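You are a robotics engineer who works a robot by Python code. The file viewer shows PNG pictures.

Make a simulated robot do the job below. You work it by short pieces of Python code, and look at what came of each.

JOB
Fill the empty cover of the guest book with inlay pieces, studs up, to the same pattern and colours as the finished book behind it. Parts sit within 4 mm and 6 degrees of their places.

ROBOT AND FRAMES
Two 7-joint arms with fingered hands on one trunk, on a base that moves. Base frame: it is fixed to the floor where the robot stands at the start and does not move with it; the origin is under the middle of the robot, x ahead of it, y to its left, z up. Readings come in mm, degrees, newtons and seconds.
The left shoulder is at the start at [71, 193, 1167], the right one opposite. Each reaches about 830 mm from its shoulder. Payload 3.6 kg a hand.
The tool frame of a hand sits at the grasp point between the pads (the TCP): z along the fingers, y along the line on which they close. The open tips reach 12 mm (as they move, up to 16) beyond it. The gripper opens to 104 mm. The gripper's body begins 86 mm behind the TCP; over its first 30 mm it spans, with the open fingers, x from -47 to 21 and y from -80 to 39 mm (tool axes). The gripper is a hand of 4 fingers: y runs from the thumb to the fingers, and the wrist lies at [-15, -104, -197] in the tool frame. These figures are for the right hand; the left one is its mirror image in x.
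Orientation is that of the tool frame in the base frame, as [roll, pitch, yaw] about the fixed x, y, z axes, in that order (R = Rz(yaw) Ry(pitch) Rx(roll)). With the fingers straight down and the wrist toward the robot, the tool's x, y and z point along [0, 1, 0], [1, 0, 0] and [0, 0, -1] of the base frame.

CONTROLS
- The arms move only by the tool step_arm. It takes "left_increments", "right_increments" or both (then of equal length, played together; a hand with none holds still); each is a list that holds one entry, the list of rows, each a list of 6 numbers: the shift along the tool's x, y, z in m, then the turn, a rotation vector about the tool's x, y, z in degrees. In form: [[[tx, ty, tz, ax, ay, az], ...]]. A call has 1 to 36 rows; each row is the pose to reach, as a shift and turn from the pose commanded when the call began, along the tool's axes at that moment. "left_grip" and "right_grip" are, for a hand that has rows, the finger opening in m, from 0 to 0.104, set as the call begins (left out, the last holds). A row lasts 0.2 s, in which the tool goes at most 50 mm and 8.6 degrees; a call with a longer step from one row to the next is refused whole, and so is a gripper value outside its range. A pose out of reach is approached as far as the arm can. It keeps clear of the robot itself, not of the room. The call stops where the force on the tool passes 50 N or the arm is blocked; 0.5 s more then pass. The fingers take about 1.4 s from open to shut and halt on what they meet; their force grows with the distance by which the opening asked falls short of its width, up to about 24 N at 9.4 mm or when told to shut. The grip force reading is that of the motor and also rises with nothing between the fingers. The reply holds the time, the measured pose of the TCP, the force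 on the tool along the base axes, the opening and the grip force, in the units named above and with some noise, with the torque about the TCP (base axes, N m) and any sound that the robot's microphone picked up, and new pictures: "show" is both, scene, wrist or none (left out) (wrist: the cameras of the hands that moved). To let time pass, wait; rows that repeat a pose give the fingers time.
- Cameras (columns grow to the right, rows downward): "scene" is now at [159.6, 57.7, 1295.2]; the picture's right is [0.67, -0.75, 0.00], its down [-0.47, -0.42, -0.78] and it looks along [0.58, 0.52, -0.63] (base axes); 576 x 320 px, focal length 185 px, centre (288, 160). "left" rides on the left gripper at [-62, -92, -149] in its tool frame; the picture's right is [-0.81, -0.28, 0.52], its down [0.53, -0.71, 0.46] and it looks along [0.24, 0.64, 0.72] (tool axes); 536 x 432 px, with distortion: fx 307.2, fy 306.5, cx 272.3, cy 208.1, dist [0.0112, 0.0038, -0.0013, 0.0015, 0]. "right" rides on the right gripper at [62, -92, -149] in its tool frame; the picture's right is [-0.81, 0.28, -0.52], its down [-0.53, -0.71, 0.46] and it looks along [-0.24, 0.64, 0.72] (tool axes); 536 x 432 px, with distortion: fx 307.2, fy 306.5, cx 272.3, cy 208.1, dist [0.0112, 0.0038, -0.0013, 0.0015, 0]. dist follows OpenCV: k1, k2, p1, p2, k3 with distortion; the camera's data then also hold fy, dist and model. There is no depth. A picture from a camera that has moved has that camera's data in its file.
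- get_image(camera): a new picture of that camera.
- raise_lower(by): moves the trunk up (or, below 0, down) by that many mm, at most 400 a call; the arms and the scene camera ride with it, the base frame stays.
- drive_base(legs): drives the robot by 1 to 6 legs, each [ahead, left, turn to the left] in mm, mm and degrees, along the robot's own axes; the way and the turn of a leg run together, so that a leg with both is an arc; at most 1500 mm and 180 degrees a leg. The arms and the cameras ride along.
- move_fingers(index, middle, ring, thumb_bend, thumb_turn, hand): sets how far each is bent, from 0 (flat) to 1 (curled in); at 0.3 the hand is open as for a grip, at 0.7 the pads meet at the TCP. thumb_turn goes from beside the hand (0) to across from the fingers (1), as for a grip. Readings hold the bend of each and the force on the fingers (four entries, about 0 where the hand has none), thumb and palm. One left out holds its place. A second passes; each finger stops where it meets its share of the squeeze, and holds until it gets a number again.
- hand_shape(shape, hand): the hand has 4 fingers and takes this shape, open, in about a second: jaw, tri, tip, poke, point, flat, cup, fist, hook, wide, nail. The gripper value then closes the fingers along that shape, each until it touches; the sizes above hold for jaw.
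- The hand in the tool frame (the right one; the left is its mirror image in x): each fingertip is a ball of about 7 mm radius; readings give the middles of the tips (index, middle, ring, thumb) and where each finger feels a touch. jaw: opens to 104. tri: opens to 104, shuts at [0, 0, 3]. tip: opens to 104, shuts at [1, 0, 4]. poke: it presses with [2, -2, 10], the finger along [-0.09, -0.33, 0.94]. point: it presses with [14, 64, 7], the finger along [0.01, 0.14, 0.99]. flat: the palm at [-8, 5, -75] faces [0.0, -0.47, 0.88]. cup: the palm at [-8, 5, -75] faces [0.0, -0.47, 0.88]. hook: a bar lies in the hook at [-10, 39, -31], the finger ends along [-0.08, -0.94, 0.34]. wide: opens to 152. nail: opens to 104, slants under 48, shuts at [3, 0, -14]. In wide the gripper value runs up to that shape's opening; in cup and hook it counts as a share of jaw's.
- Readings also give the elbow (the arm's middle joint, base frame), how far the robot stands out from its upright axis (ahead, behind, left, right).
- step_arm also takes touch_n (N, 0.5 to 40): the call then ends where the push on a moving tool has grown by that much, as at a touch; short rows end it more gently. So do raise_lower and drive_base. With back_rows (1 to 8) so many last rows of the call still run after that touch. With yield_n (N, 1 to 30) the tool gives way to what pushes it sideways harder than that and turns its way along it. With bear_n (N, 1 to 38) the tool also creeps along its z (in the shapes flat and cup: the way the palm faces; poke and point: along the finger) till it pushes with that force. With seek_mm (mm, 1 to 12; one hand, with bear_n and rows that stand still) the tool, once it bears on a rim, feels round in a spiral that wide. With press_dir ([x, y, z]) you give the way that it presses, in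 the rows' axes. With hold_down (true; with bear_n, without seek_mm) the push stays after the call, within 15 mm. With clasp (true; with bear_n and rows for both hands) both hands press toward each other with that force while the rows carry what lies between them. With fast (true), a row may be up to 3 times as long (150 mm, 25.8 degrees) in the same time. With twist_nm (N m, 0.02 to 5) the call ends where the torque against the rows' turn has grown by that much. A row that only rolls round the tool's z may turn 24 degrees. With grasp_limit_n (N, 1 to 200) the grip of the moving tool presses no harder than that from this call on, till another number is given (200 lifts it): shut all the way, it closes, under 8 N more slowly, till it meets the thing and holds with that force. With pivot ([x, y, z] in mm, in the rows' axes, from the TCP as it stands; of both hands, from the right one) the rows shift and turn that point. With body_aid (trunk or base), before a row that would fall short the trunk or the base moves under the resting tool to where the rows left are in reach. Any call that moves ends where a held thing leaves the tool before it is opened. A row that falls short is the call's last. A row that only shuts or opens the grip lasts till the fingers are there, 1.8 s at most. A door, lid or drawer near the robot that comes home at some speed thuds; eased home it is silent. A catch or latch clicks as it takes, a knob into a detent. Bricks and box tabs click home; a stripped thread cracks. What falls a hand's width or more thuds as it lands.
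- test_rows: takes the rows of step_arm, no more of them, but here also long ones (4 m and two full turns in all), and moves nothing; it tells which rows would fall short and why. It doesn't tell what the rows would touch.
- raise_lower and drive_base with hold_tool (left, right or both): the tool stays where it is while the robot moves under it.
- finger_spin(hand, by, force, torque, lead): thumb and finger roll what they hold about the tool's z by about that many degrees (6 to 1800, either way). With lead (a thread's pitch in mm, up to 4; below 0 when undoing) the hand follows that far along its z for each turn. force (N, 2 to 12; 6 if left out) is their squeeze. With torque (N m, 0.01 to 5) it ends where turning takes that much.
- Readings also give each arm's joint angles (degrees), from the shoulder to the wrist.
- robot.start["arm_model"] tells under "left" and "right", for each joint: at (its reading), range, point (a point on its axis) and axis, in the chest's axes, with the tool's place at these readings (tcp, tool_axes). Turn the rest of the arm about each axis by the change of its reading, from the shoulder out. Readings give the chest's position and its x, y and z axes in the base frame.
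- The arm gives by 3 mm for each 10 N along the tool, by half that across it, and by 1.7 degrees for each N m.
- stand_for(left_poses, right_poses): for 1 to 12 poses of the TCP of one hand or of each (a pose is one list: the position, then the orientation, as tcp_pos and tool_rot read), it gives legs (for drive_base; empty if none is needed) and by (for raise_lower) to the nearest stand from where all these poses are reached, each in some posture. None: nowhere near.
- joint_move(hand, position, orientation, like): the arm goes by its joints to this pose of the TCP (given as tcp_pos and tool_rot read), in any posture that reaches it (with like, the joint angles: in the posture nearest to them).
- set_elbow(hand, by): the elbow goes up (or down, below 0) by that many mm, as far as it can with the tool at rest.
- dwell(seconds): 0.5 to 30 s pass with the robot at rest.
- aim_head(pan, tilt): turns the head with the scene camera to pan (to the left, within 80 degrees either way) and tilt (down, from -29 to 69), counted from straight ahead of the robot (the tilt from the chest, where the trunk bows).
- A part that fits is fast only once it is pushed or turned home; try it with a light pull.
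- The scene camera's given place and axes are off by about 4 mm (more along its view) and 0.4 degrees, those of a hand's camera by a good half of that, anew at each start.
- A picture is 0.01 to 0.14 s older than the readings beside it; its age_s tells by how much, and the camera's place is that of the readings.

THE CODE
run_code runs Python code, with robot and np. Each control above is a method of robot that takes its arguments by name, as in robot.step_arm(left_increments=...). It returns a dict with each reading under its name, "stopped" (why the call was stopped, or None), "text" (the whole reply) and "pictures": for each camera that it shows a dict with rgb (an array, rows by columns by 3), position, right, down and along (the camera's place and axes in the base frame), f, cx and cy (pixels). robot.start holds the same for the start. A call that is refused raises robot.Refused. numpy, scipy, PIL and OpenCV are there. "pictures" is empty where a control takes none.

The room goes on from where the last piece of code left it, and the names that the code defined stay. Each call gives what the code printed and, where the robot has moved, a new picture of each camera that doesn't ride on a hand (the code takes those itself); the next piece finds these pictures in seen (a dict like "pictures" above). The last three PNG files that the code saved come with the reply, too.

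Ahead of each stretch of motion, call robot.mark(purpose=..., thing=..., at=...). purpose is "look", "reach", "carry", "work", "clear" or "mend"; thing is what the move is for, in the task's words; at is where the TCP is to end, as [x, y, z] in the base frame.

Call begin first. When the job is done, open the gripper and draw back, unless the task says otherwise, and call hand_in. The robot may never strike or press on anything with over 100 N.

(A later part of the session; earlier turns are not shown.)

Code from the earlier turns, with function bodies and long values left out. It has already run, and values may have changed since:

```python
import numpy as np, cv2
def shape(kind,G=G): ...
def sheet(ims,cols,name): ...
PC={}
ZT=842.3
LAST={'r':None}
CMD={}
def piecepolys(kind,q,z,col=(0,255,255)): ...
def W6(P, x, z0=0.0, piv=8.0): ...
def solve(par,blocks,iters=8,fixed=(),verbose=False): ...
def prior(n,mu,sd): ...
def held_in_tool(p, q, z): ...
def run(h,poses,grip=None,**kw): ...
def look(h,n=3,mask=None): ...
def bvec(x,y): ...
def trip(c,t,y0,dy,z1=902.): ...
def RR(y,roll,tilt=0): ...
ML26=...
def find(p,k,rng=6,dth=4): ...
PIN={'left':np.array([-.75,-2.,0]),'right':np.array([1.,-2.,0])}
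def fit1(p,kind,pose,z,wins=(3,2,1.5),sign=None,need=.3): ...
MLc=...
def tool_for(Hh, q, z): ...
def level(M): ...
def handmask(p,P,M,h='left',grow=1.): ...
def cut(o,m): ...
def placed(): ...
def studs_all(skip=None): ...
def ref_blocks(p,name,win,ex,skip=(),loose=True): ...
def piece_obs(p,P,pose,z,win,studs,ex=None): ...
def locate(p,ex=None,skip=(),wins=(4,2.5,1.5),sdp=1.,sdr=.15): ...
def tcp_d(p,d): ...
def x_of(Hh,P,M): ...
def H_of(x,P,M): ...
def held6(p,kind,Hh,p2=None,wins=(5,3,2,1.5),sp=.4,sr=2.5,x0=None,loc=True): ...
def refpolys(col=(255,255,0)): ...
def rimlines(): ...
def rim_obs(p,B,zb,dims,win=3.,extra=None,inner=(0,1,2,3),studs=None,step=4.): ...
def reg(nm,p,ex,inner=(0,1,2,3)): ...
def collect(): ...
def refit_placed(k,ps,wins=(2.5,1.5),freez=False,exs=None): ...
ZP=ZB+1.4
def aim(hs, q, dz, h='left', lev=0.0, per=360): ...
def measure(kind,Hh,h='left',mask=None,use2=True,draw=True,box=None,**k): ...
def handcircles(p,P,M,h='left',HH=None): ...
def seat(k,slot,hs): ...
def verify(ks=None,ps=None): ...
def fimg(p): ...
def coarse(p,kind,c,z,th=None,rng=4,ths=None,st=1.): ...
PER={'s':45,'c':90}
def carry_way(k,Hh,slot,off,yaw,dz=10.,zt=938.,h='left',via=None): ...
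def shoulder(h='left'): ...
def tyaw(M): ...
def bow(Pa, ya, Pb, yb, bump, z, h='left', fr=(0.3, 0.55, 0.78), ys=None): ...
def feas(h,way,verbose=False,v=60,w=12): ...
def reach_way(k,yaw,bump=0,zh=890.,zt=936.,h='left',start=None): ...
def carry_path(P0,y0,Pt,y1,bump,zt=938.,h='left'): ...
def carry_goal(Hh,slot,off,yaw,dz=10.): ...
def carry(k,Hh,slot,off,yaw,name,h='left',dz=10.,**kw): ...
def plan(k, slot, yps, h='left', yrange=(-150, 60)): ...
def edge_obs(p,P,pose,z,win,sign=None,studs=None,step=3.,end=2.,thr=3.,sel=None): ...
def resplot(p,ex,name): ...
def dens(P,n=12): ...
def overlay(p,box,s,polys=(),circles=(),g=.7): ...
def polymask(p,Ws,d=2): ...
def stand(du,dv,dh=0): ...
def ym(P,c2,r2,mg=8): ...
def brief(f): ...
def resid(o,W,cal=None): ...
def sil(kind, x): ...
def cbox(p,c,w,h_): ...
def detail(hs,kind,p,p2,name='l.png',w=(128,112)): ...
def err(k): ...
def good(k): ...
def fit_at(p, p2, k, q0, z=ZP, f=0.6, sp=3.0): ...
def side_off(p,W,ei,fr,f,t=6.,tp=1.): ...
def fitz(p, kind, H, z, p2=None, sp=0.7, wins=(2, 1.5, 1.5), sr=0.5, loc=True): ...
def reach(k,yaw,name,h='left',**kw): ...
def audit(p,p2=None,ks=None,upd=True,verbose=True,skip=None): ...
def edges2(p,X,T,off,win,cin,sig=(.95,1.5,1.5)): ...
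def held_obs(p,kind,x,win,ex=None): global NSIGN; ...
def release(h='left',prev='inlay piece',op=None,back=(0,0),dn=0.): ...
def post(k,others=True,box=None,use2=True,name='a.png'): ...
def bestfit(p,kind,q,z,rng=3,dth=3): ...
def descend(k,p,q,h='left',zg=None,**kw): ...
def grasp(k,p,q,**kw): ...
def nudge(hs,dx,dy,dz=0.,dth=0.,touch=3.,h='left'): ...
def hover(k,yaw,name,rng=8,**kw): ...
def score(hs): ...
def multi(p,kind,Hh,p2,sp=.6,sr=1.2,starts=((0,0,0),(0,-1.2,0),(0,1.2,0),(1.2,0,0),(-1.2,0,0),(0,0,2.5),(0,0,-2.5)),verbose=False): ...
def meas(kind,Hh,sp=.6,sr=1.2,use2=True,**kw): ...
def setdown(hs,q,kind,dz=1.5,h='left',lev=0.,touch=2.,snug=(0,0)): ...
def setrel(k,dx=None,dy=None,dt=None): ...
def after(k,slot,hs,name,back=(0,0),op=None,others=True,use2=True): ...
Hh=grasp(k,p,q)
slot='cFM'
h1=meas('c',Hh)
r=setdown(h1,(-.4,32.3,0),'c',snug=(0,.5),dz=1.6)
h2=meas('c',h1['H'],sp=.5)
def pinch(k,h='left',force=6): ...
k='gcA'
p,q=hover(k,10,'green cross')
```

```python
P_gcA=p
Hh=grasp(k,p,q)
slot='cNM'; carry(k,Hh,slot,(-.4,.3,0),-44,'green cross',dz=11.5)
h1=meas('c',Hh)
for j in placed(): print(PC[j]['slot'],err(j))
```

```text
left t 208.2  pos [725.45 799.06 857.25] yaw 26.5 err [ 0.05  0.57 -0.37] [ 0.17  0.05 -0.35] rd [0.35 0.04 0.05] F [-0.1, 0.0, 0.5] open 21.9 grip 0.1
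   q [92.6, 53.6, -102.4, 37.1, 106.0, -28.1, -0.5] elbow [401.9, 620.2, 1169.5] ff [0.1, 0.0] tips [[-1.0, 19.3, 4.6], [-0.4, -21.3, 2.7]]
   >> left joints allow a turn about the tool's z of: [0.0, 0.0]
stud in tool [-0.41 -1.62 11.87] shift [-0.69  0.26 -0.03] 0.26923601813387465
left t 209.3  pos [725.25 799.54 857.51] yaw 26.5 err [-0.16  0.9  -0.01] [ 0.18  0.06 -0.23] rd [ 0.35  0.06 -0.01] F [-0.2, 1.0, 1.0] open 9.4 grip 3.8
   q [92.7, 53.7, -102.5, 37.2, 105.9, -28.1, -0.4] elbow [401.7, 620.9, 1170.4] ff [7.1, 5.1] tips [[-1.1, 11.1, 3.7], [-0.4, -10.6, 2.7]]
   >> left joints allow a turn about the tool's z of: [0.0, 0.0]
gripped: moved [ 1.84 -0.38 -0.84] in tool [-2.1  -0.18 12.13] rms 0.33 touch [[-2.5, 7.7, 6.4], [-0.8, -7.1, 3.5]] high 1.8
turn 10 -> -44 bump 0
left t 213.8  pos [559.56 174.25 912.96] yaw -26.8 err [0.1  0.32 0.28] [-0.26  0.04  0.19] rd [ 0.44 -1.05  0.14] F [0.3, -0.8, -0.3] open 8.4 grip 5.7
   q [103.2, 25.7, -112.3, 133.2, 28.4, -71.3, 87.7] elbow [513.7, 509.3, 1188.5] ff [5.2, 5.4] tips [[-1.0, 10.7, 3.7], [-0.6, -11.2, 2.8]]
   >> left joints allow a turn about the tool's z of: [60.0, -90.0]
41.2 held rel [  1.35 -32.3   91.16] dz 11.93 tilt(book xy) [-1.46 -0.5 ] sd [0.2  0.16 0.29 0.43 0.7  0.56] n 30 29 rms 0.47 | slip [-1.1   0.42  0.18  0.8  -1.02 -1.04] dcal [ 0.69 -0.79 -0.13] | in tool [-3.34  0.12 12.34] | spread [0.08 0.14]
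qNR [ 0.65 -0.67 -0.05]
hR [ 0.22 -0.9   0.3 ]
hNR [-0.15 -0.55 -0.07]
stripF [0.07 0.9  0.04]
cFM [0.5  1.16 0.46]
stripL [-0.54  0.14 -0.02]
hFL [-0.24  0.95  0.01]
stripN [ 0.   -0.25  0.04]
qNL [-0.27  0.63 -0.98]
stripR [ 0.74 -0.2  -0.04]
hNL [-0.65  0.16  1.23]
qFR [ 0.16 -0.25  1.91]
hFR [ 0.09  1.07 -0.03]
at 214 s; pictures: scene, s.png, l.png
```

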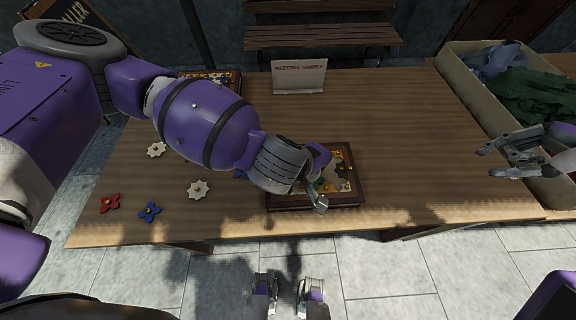

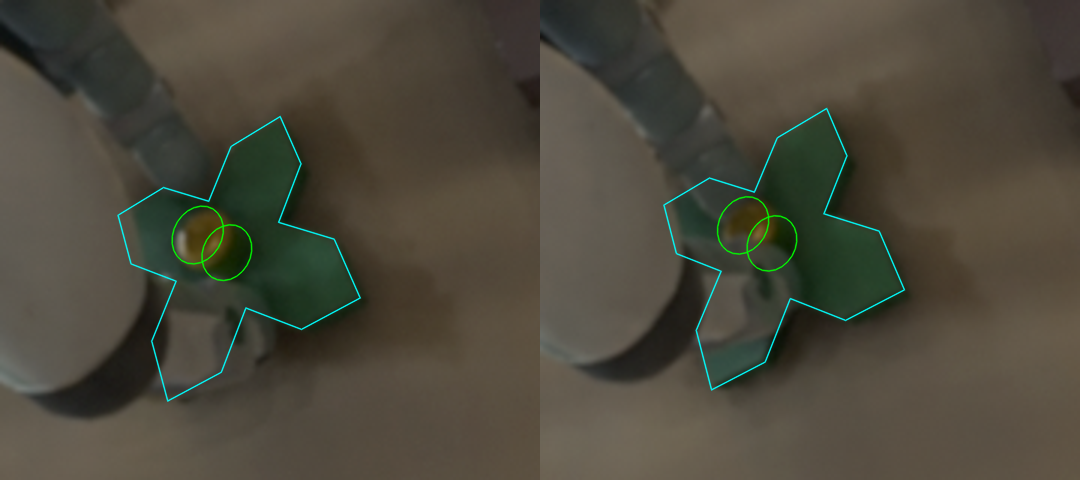

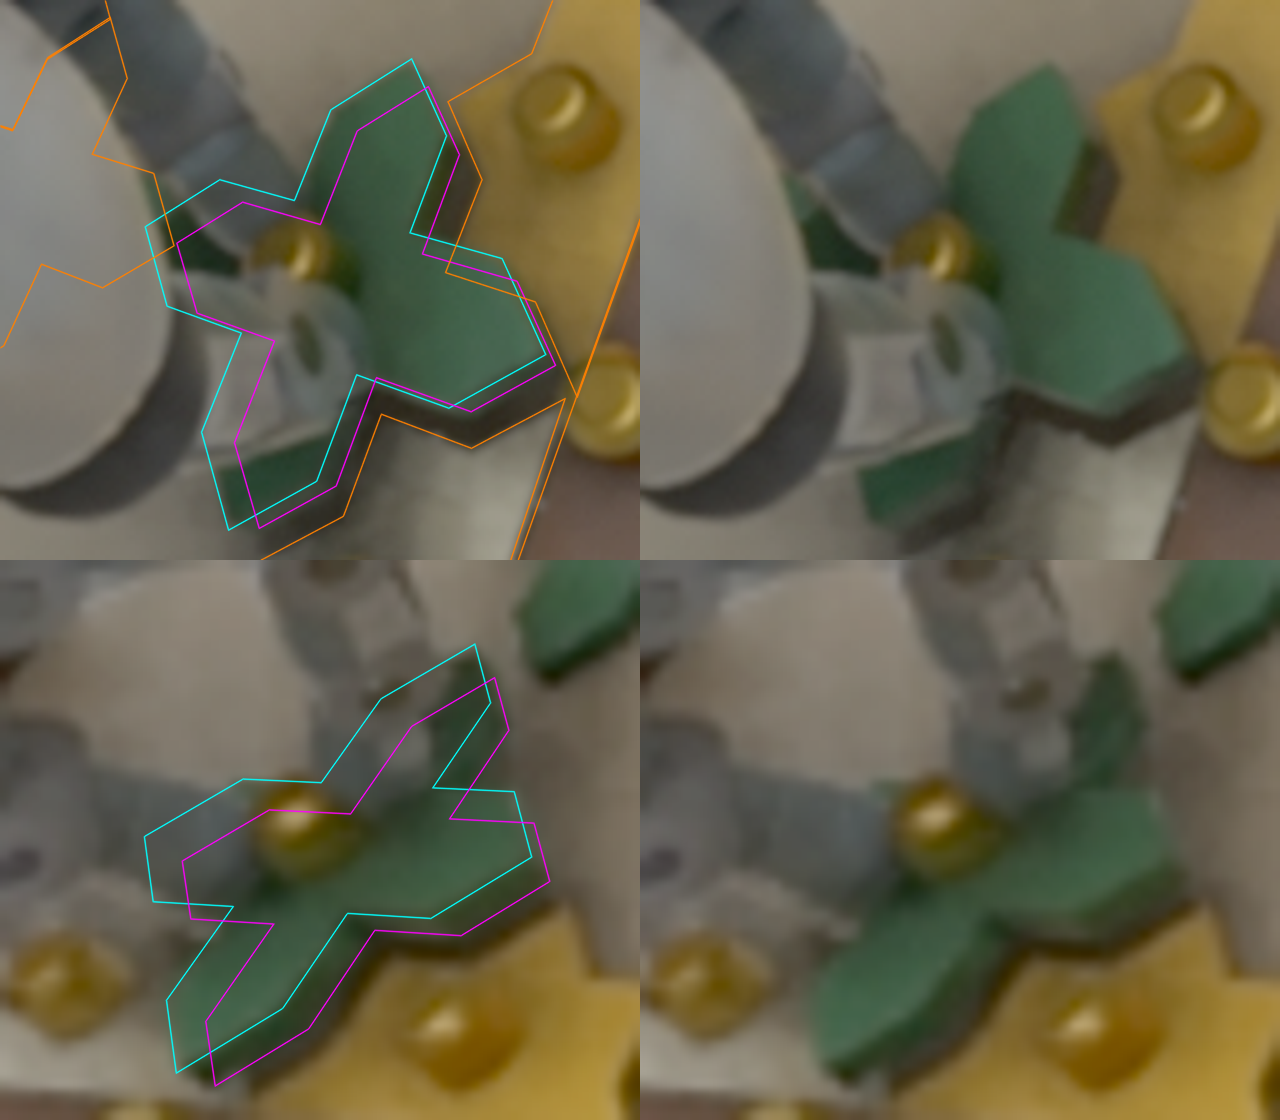

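```python
r=setdown(h1,(-.6,-31.5,0),'c',snug=(0,-.6),dz=1.6); print(r['stopped'],r.get('left_touch'))
h2=meas('c',h1['H'],sp=.6)
```

```text
left t 215.5  pos [559.42 176.24 903.49] yaw -28.1 err [0.2  0.22 0.97] [-0.06  0.01 -0.11] rd [ 0.38 -0.44  0.41] F [0.3, -1.0, 0.0] open 8.4 grip 5.6
   q [102.0, 26.4, -113.3, 132.3, 26.7, -69.4, 86.4] elbow [510.2, 514.9, 1181.0] ff [5.3, 5.5] tips [[-1.0, 10.7, 3.7], [-0.6, -11.2, 2.8]]
   >> left joints allow a turn about the tool's z of: [60.0, -90.0]
None [[-2.2, 6.4, 4.3], None, None, [-2.7, -5.2, 4.3]]
41.2 held rel [ -0.12 -32.85  90.53] dz 1.76 tilt(book xy) [ 0.19 -0.7 ] sd [0.22 0.15 0.31 0.42 0.76 0.66] n 25 27 rms 0.43 | slip [ 0.23 -0.55  0.13 -1.36  1.04 -0.64] dcal [ 0.99 -0.78  0.31] | in tool [-4.16 -0.24 12.47] | spread [0.03 0.04]
at 216 s; pictures: scene, l.png
```

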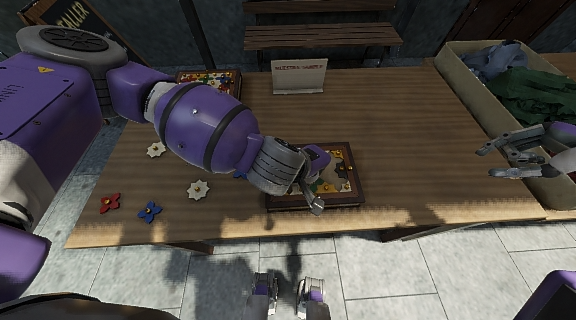

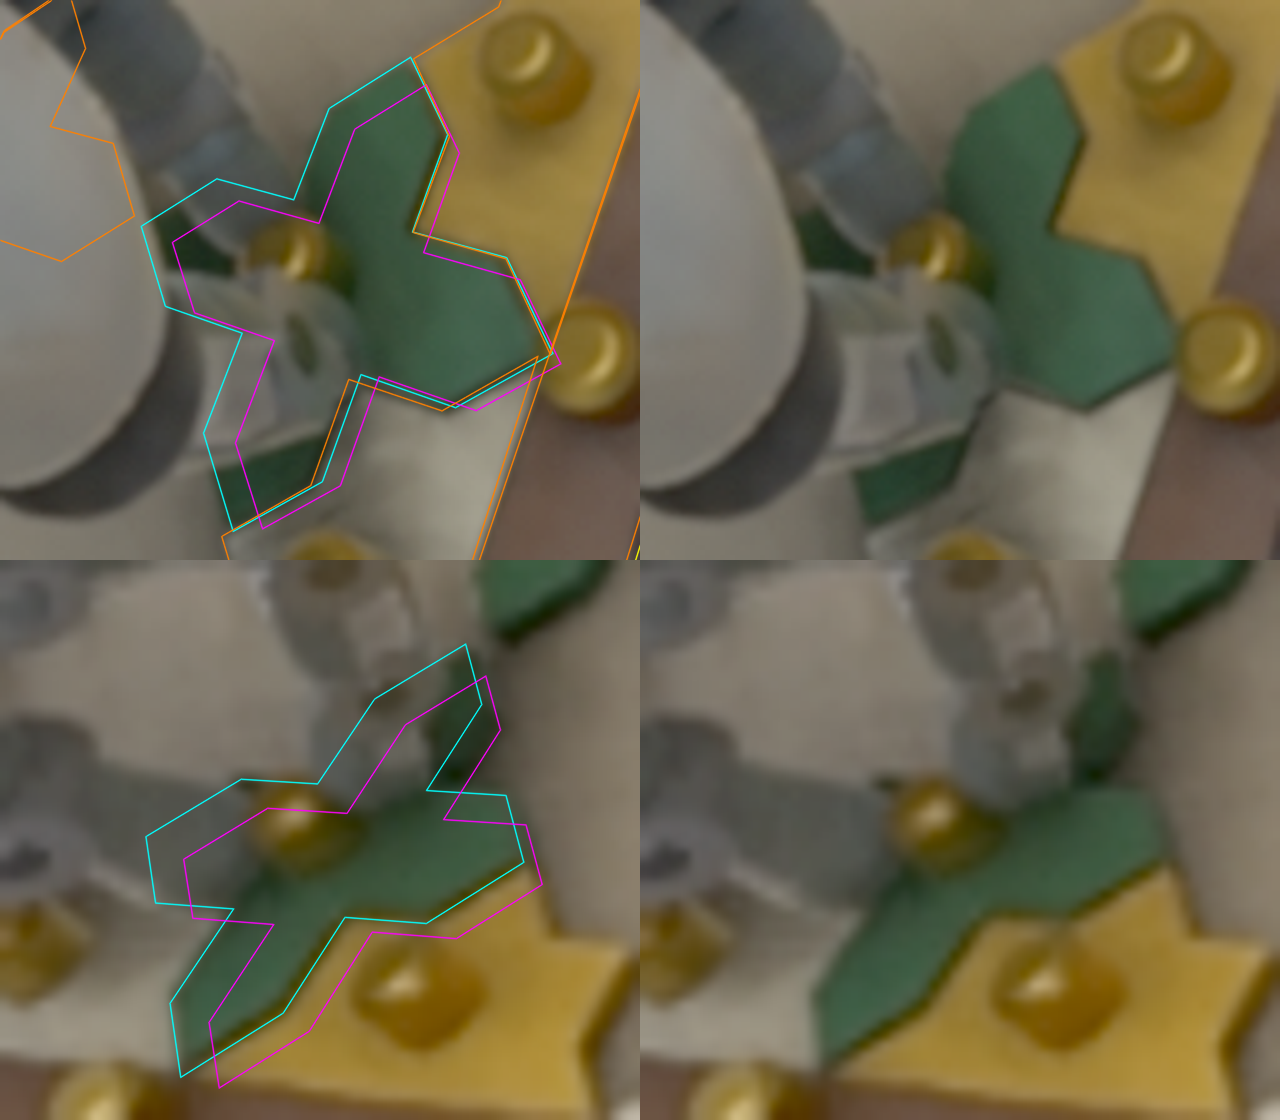

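```python
pa,pb=after(k,slot,h2,'green cross'); assert good(k)
plan('rcA','cNR',[-70,-55,-40,-25])
```

```text
left t 217.8  pos [558.85 176.62 924.13] yaw -28.1 err [-0.42  0.55  0.37] [-0.14 -0.   -0.03] rd [ 0.25 -0.12 -0.13] F [-0.6, 0.1, -0.1] open 15.4 grip 0.1
   q [104.3, 26.9, -111.0, 134.4, 30.4, -70.7, 85.7] elbow [509.6, 515.3, 1193.2] ff [0.0, 0.0] tips [[-1.4, 14.8, 4.6], [-0.5, -16.3, 2.6]]
   >> left joints allow a turn about the tool's z of: [60.0, -90.0]
coarse shift [-0.96  0.29  0.  ]
   cNM err [-0.46 -0.91 -0.22] sd [0.1  0.1  0.26] dz -0.2 [35, 57] moved [-0.34  0.02 -0.75]
   hNR err [-0.22 -0.61  0.07] sd [0.06 0.09 0.19] dz -0.4 [50, 53] moved [-0.07 -0.06  0.14]
   stripN err [-0.81 -0.29 -0.02] sd [0.07 0.21 0.03] dz 0.4 [137, 161] moved [-0.81 -0.03 -0.05]
   hNL err [-1.18 -0.29  0.42] sd [0.06 0.08 0.16] dz -0.6 [50, 42] moved [-0.53 -0.45 -0.81]
rcA pick -70 bump 45 -> cNR [(-134, 0), (-44, 45)]
rcA pick -55 bump 45 -> cNR [(-119, 0), (-29, 90)]
rcA pick -40 bump 45 -> cNR [(-104, 0), (-14, 90)]
rcA pick -25 bump 90 -> cNR [(-89, 45), (1, 90)]
at 218 s; pictures: scene, a.png
```

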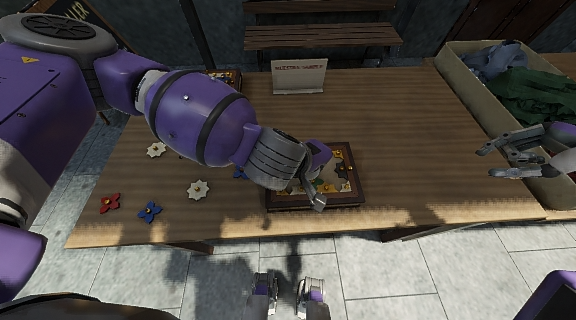

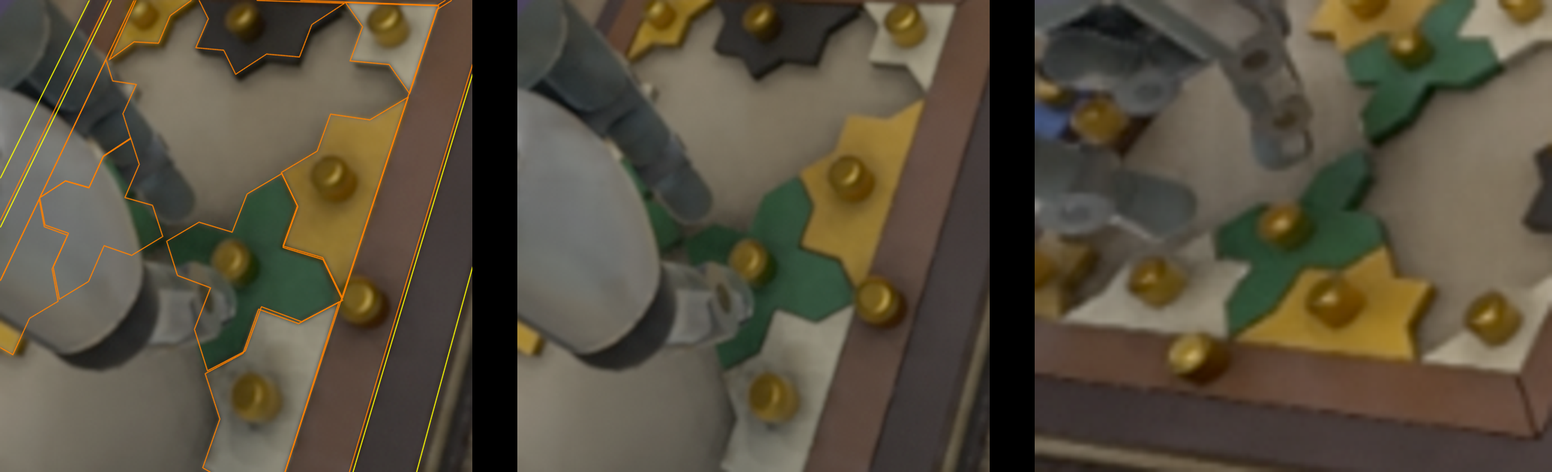

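```python
def survey(p,ks,upd=False,wins=(2,1.5,1.5),ex=None):
    out={}
    for j in ks:
        d=PC[j]; kind=d['kind']; x0=np.r_[d['pose'][:2],ZP+8,d['pose'][2],0,0]; pr={'x':x0.copy()}; d['held']=True
        try:
            for win in wins:
                o=held_obs(p,kind,pr['x'],win,ex)
                if len(o['ei'])<8: break
                sd=solve(pr,[(lambda x,o=o:resid(o,W6(shape(kind),x))/.5,['x'],True),prior('x',x0,[1,1,.01,2,.01,.01])])
        finally: d['held']=False
        if len(o['ei'])<8: continue
        q=np.r_[pr['x'][:2],pr['x'][3]]; old=d['pose']; d['pose']=q; e=err(j); out[j]=(q,e,sd['x'][[0,1,3]])
        if not upd: d['pose']=old
        print('  ',d['slot'],'err',e,'was',err(j),'sd',sd['x'][[0,1,3]],'n',len(o['ei']),'rms %.2f'%np.sqrt(np.mean(resid(o,W6(shape(kind),pr['x']))**2)))
    return out
setrel('lsB',dx=-.3)
o=survey(pa,['dhA','wqA','yhB','yqA'])
k='rcA'; p,q=hover(k,-68,'red cross')
Hh=grasp(k,p,q)
slot='cNR'; carry(k,Hh,slot,(.2,-.7,0),-42,'red cross',dz=11.5)
h1=meas('c',Hh); o=survey(h1['p'],['dhA','wqA','yhB'],ex=polymask(h1['p'],[h1['W'],W6(shape('c'),h1['x'],-6.)],2))
```

```text
hR err [ 0.29 -0.57  0.98] was [ 0.22 -0.9   0.3 ] sd [0.15 0.11 0.3 ] n 46 rms 0.74
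   qNR err [ 0.74 -0.58  0.35] was [ 0.65 -0.67 -0.05] sd [0.1  0.1  0.35] n 36 rms 0.17
   hNR err [-0.24 -0.56  0.02] was [-0.22 -0.61  0.07] sd [0.06 0.09 0.19] n 55 rms 0.24
   qFR err [-0.06 -0.59  2.13] was [ 0.16 -0.25  1.91] sd [0.18 0.19 0.79] n 30 rms 0.23
bump 45
left t 221.4  pos [389.61 701.76 891.8 ] yaw -51.2 err [ 0.3  -0.22  1.8 ] [-0.15 -0.15  0.09] rd [ 0.09 -0.36  0.6 ] F [-0.2, 0.0, 0.5] open 22.0 grip 0.1
   q [125.1, 111.7, -125.8, 89.5, 125.1, -65.5, -95.5] elbow [113.6, 645.7, 1200.9] ff [0.0, 0.0] tips [[0.3, 18.9, 3.8], [-0.4, -20.5, 1.9]]
   >> left joints allow a turn about the tool's z of: [120.0, -50.0]
rcA at [389.   703.49  80.8 ] shift [0.46 0.85 0.37] 0.11776117071361746
left t 222.6  pos [390.4  703.47 858.66] yaw -51.3 err [0.7  0.57 1.08] [ 0.55  0.15 -0.04] rd [-0.1  -0.17  0.44] F [0.3, 0.2, -0.5] open 22.0 grip 0.0
   q [129.2, 109.2, -135.4, 85.9, 127.2, -61.2, -99.8] elbow [128.4, 647.3, 1195.4] ff [0.0, 0.0] tips [[0.3, 18.9, 3.8], [-0.4, -20.5, 1.9]]
   >> left joints allow a turn about the tool's z of: [110.0, -50.0]
stud in tool [-0.81 -0.55 13.28] shift [0.4  0.03 0.16] 0.15843692971176937
left t 224.1  pos [390.49 703.61 858.62] yaw -51.2 err [0.62 0.57 0.77] [0.46 0.07 0.03] rd [-0.39 -0.21  0.48] F [-0.1, 0.3, 0.3] open 7.4 grip 3.1
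   q [129.3, 109.1, -135.5, 85.8, 127.2, -61.1, -99.8] elbow [128.4, 647.3, 1195.4] ff [4.4, 3.0] tips [[-1.0, 10.3, 3.2], [0.0, -13.0, 3.1]]
   >> left joints allow a turn about the tool's z of: [110.0, -50.0]
left t 224.6  pos [390.53 705.43 859.7 ] yaw -51.3 err [0.5  2.24 0.86] [ 0.28  0.06 -0.06] rd [1.07 0.27 0.3 ] F [-0.1, -0.5, -0.1] open 7.4 grip 3.0
   q [129.2, 109.2, -135.2, 86.0, 127.1, -61.3, -99.7] elbow [128.4, 647.3, 1195.4] ff [3.5, 2.9] tips [[-1.0, 10.3, 3.2], [0.0, -13.0, 3.1]]
   >> left joints allow a turn about the tool's z of: [110.0, -50.0]
gripped: moved [ 0.26  2.19 -0.69] in tool [-0.57 -0.65 14.33] rms 0.31 touch [[-1.2, 6.8, 4.7], [-0.3, -6.7, 3.8]] high 1.1
turn -68 -> -41 bump 45
left t 228.9  pos [574.83 110.13 913.78] yaw -25.1 err [-2.14 -0.22  0.01] [ 0.09  0.11 -0.32] rd [ 0.37 -0.83 -0.38] F [0.2, 0.2, -0.1] open 7.3 grip 3.0
   q [97.2, 13.8, -104.6, 123.0, 31.6, -77.8, 85.6] elbow [530.1, 448.5, 1155.0] ff [2.9, 2.8] tips [[-1.0, 10.3, 3.2], [0.0, -13.0, 3.1]]
   >> left joints allow a turn about the tool's z of: [50.0, -100.0]
42.1 held rel [  65.1   -34.57 -179.88] dz 11.36 tilt(book xy) [1.01 0.2 ] sd [0.2  0.14 0.32 0.38 0.73 0.63] n 32 27 rms 0.38 | slip [-0.34  0.96  0.06 -0.16  1.   -0.52] dcal [ 0.47 -0.86  0.58] | in tool [-0.77 -0.87 13.32] | spread [0.05 0.07]
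   qNR err [ 0.7  -0.55 -0.29] was [ 0.65 -0.67 -0.05] sd [0.1  0.1  0.54] n 24 rms 0.16
   hNR err [ 0.06 -0.5   0.24] was [-0.22 -0.61  0.07] sd [0.07 0.11 0.18] n 42 rms 0.20
at 229 s; pictures: scene, s.png, l.png
```

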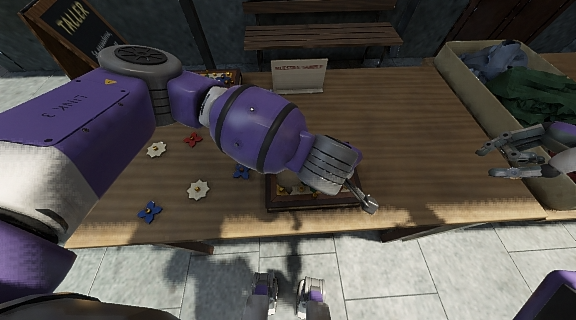

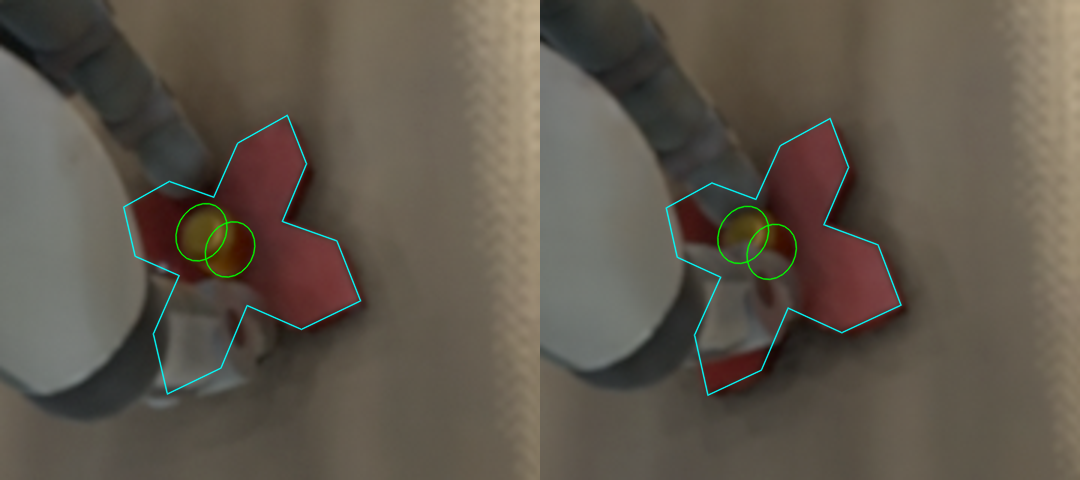

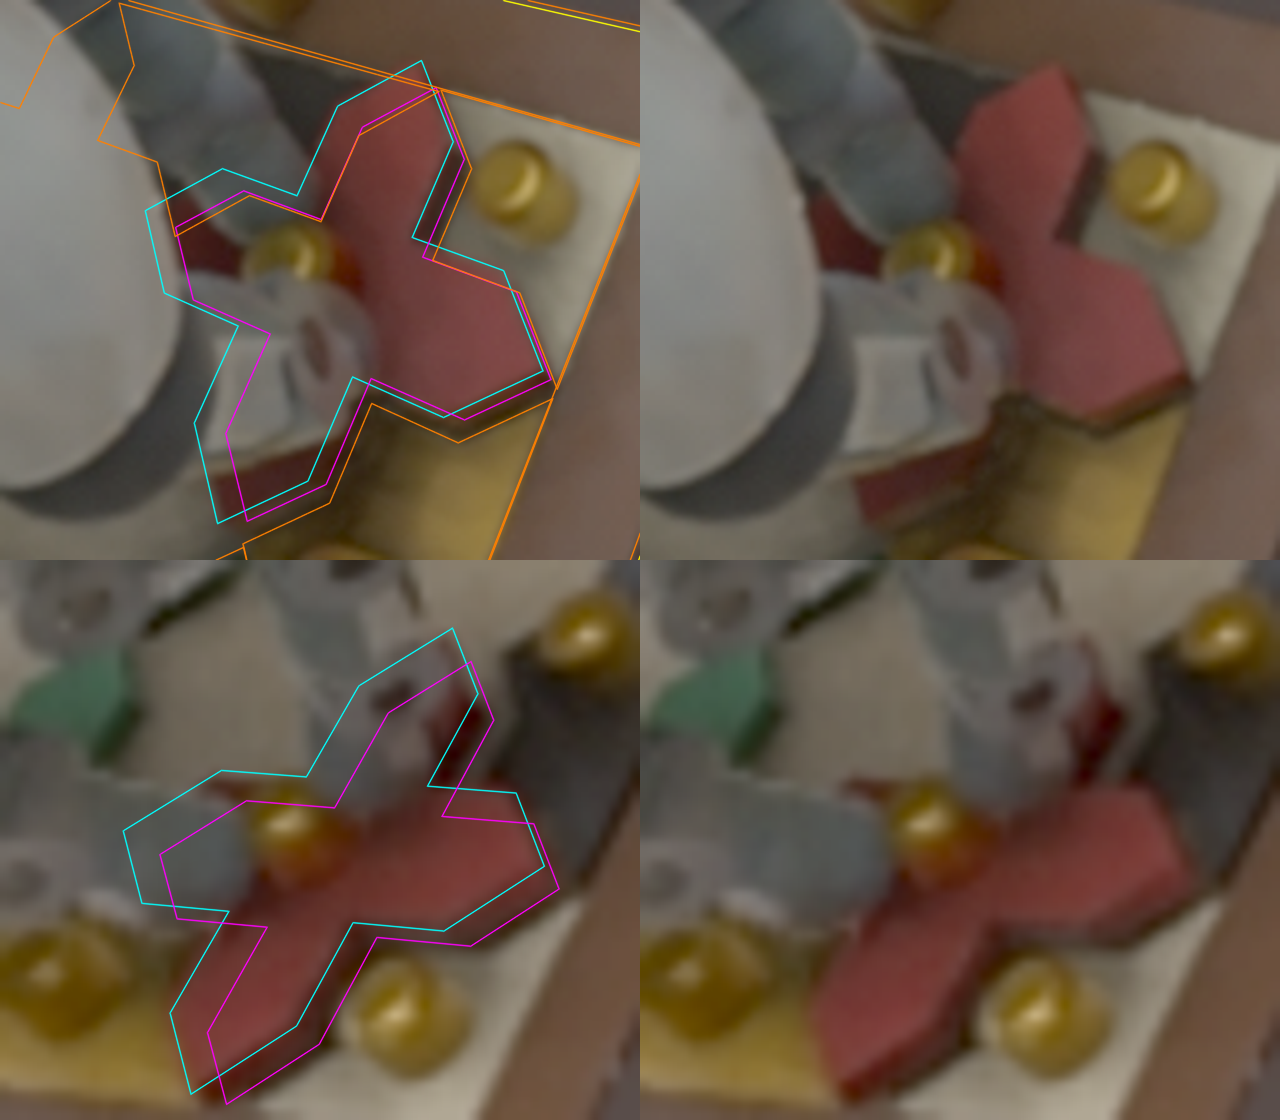

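```python
def stage(hs,q,kind,dz=8.8,lev=0.):
    P,M=aim(hs,q,dz,'left',lev,PER.get(kind,360)); P0,M0=CMD['left']
    return run('left',[(np.r_[P[:2],.5*(P0[2]+P[2])],M),(P,M)],touch_n=2.)
r=stage(h1,(64.15,-32.55,0),'c'); h1b=meas('c',h1['H'],sp=.5)
```

```text
left t 229.7  pos [577.33 111.13 912.15] yaw -25.1 err [-0.02 -0.58  0.94] [-0.05 -0.06  0.  ] rd [-0.03 -0.03  0.55] F [-0.9, 0.0, -0.2] open 7.3 grip 2.7
   q [96.9, 14.2, -104.8, 122.7, 31.2, -77.2, 85.3] elbow [527.1, 451.3, 1155.5] ff [2.9, 2.8] tips [[-1.0, 10.3, 3.2], [0.0, -13.0, 3.1]]
   >> left joints allow a turn about the tool's z of: [50.0, -100.0]
40.0 held rel [ 64.37 -31.97 179.59] dz 8.71 tilt(book xy) [ 0.64 -0.14] sd [0.19 0.13 0.32 0.37 0.74 0.63] n 32 24 rms 0.37 | slip [ 0.19  0.13 -0.01  0.1  -0.45 -1.99] dcal [ 0.81 -0.1   1.09] | in tool [-0.64 -0.75 13.32] | spread [0.09 0.18]
at 230 s; pictures: scene, l.png
```

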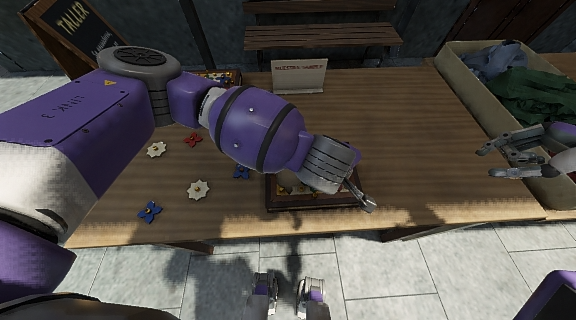

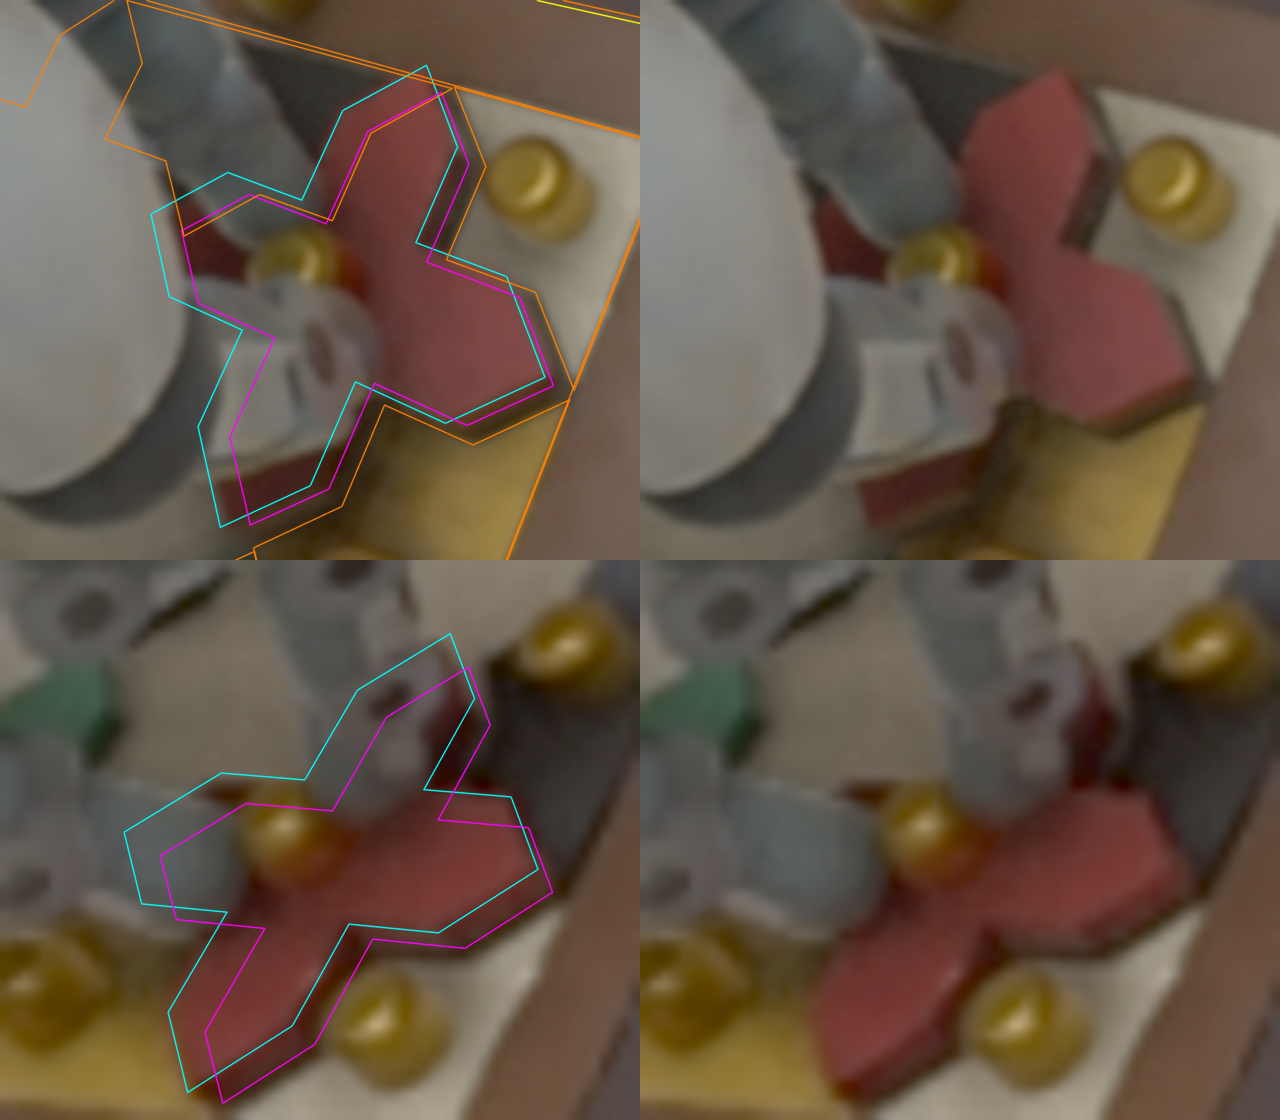

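```python
r=setdown(h1b,(64.15,-32.5,0),'c',dz=1.6); print(r['stopped'],r.get('left_touch'))
h2=meas('c',h1b['H'],sp=.5)
```

```text
left t 231.7 STOP pos [577.18 111.6  904.73] yaw -24.6 err [ 0.41 -0.03  0.8 ] [-0.09 -0.02  0.08] rd [ 0.42 -0.3   0.47] F [1.6, 0.1, 0.4] open 8.4 grip 2.8
   q [96.1, 14.1, -105.2, 122.3, 30.3, -77.3, 85.7] elbow [528.7, 452.6, 1151.0] ff [3.9, 3.2] tips [[-0.9, 10.8, 4.3], [-0.4, -11.5, 1.8]]
   >> left joints allow a turn about the tool's z of: [60.0, -100.0]
   >> stopped in row 7 (left hand): the force on the tool changed by as much as was asked; the commanded pose now lies on the row's line, as far along as th
stopped in row 7 (left hand): the force on the tool changed by as much as was asked; the commanded pose now lies on the row's line, as far along as the tool got [[1.2, 6.2, 3.9], None, None, [0.3, -6.3, 3.8]]
32.5 held rel [ 64.03 -33.73 179.83] dz 3.94 tilt(book xy) [ 2.7  -1.37] sd [0.21 0.14 0.32 0.38 0.73 0.66] n 31 20 rms 0.52 | slip [-1.44 -0.22 -1.08 -2.29  0.42  0.31] dcal [ 0.37 -0.65 -0.11] | in tool [-2.02 -1.85 12.22] | spread [0.04 0.08]
at 232 s; pictures: scene, l.png
```

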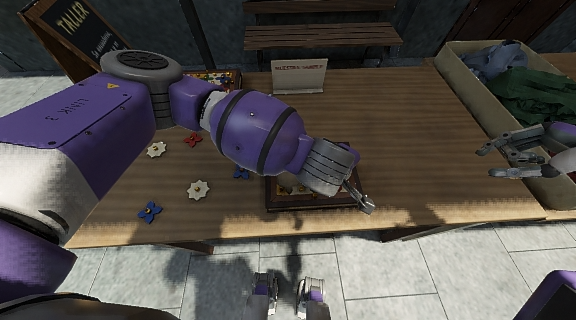

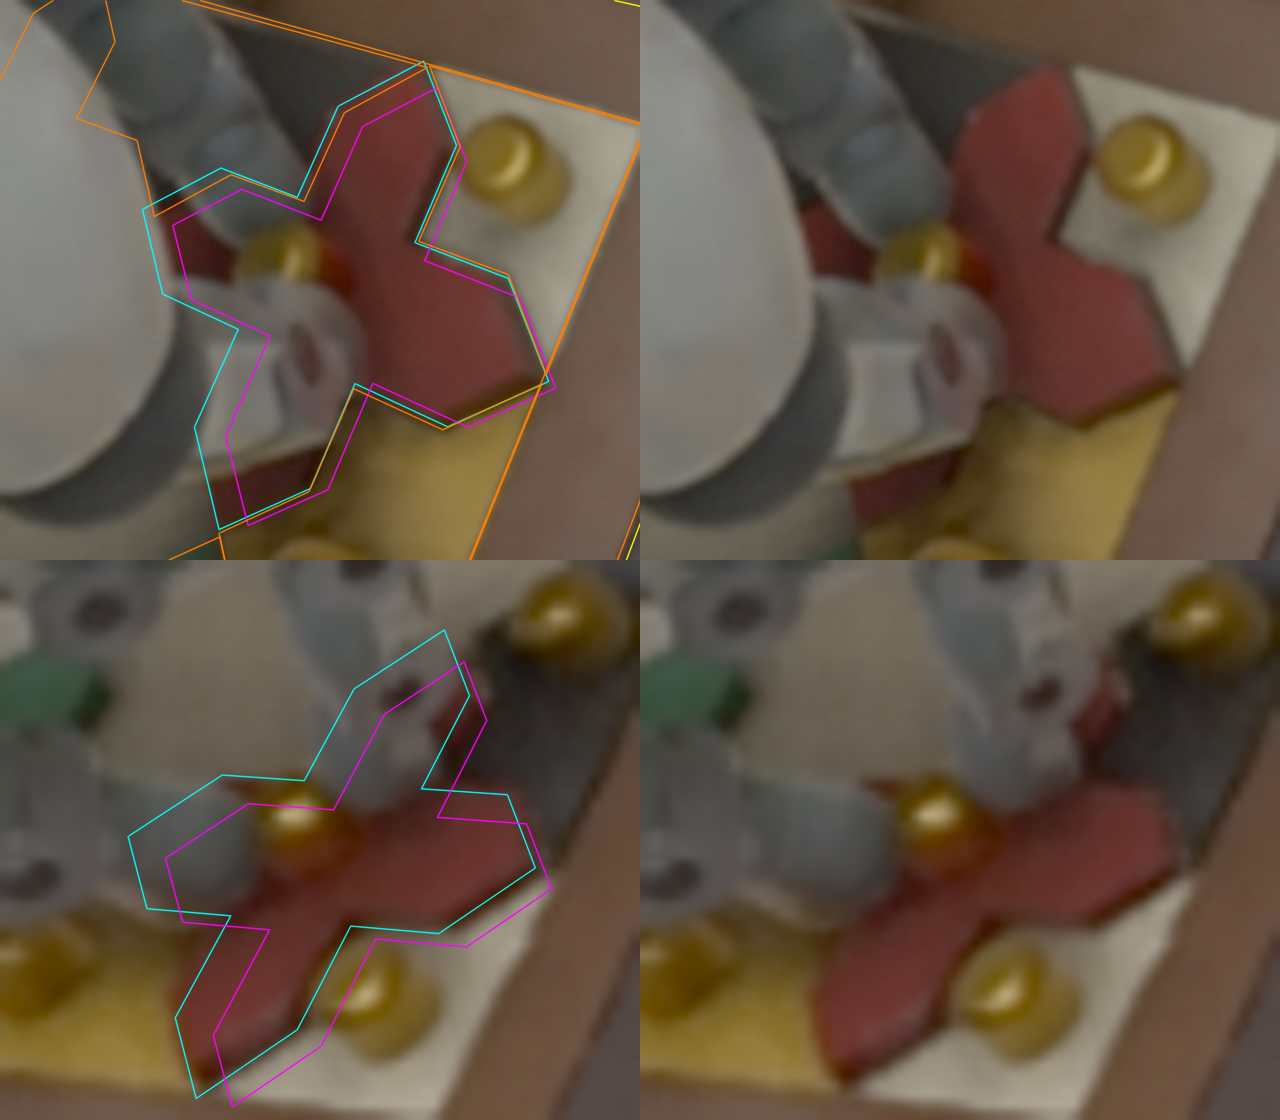

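```python
hs=multi(h2['p'],'c',h1b['H'],h2['p2'],sp=.25,sr=.6,verbose=True,starts=((0,0,0),(.8,0,0),(.8,.8,0),(1.5,0,0),(0,.8,0)))
detail(hs,'c',h2['p'],h2['p2'])
```

```text
22.9 held rel [  64.04  -33.   -179.9 ] dz 3.04 tilt(book xy) [ 1.02 -0.75] sd [0.18 0.13 0.25 0.34 0.49 0.51] n 29 20 rms  [-1.54 -1.27 13.16]
22.8 held rel [  63.89  -32.66 -179.97] dz 2.89 tilt(book xy) [ 0.56 -0.82] sd [0.18 0.14 0.25 0.35 0.49 0.52] n 24 22 rms  [-1.2  -1.12 13.32]
20.8 held rel [ 64.09 -32.28 179.86] dz 2.57 tilt(book xy) [ 0.59 -0.72] sd [0.2  0.14 0.26 0.36 0.49 0.52] n 23 19 rms 0.7 [-1.1  -0.71 13.62]
22.1 held rel [  63.75  -32.48 -179.86] dz 2.79 tilt(book xy) [ 0.39 -0.9 ] sd [0.19 0.14 0.25 0.35 0.49 0.51] n 24 22 rms  [-0.97 -1.07 13.42]
22.2 held rel [ 64.23 -32.73 179.86] dz 2.77 tilt(book xy) [ 0.99 -0.64] sd [0.18 0.13 0.26 0.34 0.49 0.52] n 28 19 rms 0.7 [-1.51 -0.95 13.43]
22.9 held rel [  64.04  -33.   -179.9 ] dz 3.04 tilt(book xy) [ 1.02 -0.75] sd [0.18 0.13 0.25 0.34 0.49 0.51] n 29 20 rms 0.78 | slip [-0.87 -0.61 -0.15 -0.63 -0.22  0.03] dcal [ 0.31 -0.63 -0.16] | in tool [-1.54 -1.27 13.16] | spread [0.17 0.24]
at 232 s; pictures: l.png
```

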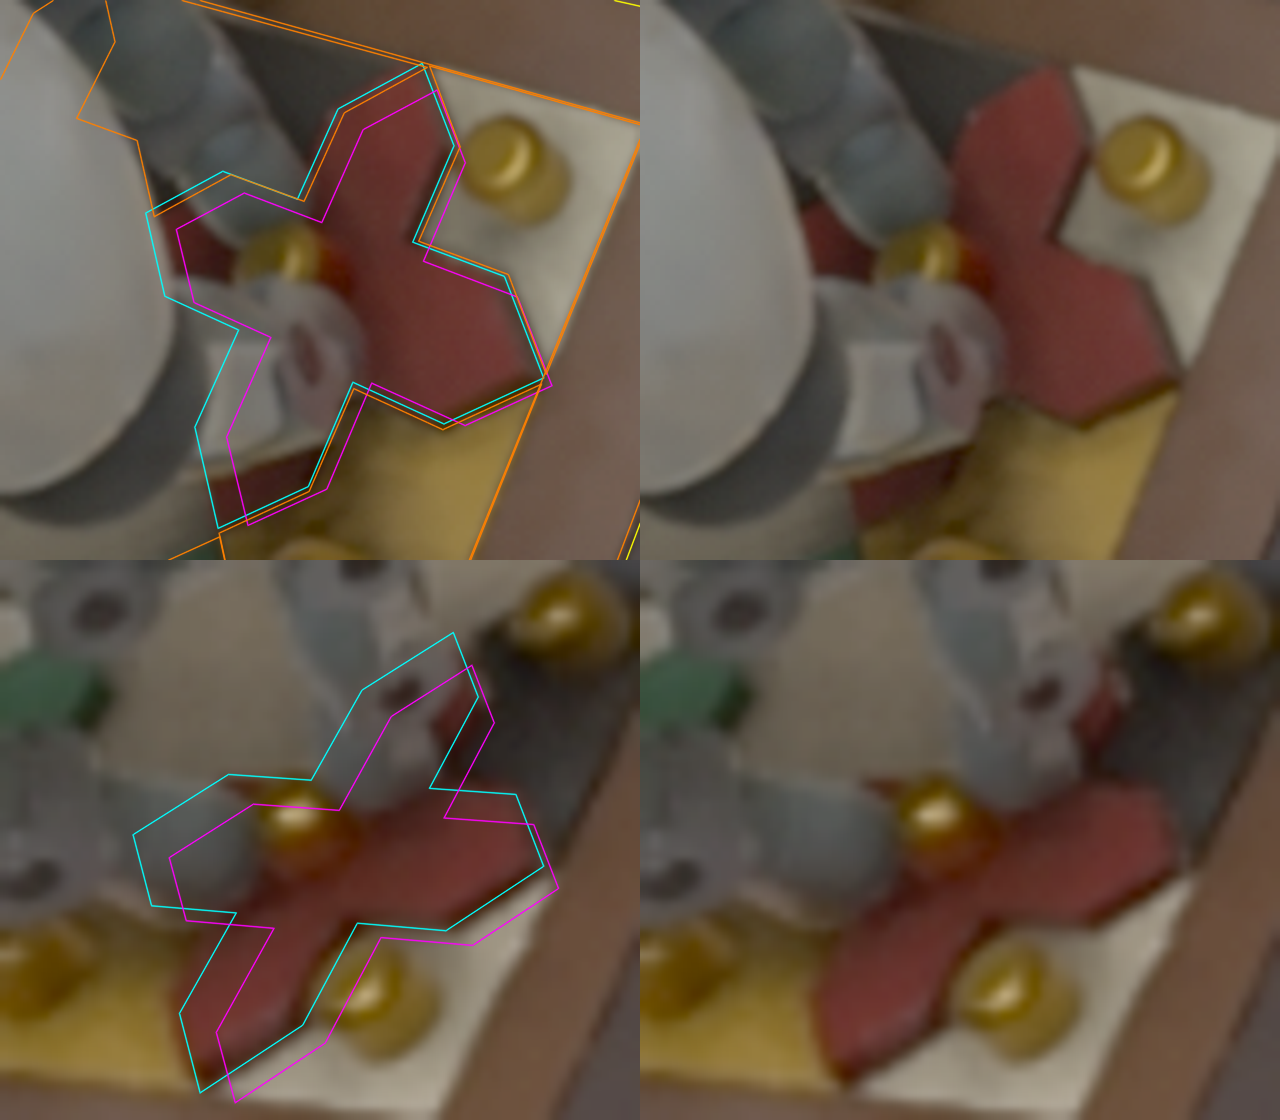

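```python
P0,M0=CMD['left']; r=run('left',[(P0+bvec(0,.4)+[0,0,-.7],M0),(P0+bvec(0,.5)+[0,0,-1.4],M0)],touch_n=4); print(r['stopped'],r.get('left_touch'))
h2=meas('c',(np.array([.3,-.6,13.]),h1b['H'][1]),sp=.5)
```

```text
left t 232.6  pos [577.39 111.23 904.4 ] yaw -24.6 err [-0.26 -0.52  1.07] [ 0.   -0.01 -0.01] rd [ 0.41 -0.33  0.5 ] F [1.3, 1.2, 3.0] open 8.5 grip 4.6
   q [96.0, 14.0, -105.2, 122.1, 30.2, -77.3, 85.7] elbow [529.8, 450.9, 1151.3] ff [3.9, 5.2] tips [[-0.9, 10.8, 4.3], [-0.4, -11.5, 1.8]]
   >> left joints allow a turn about the tool's z of: [60.0, -100.0]
None [[-1.0, 6.6, 3.9], None, None, [-0.7, -10.5, 7.3]]
33.0 held rel [  64.21  -33.45 -179.71] dz 3.65 tilt(book xy) [ 1.87 -1.12] sd [0.21 0.14 0.33 0.39 0.72 0.72] n 29 20 rms 0.50 | slip [-1.95 -1.46 -0.77 -1.49  0.07  2.33] dcal [ 0.46 -0.64 -0.19] | in tool [-1.64 -1.85 12.22] | spread [0.07 0.12]
at 233 s; pictures: scene, l.png
```

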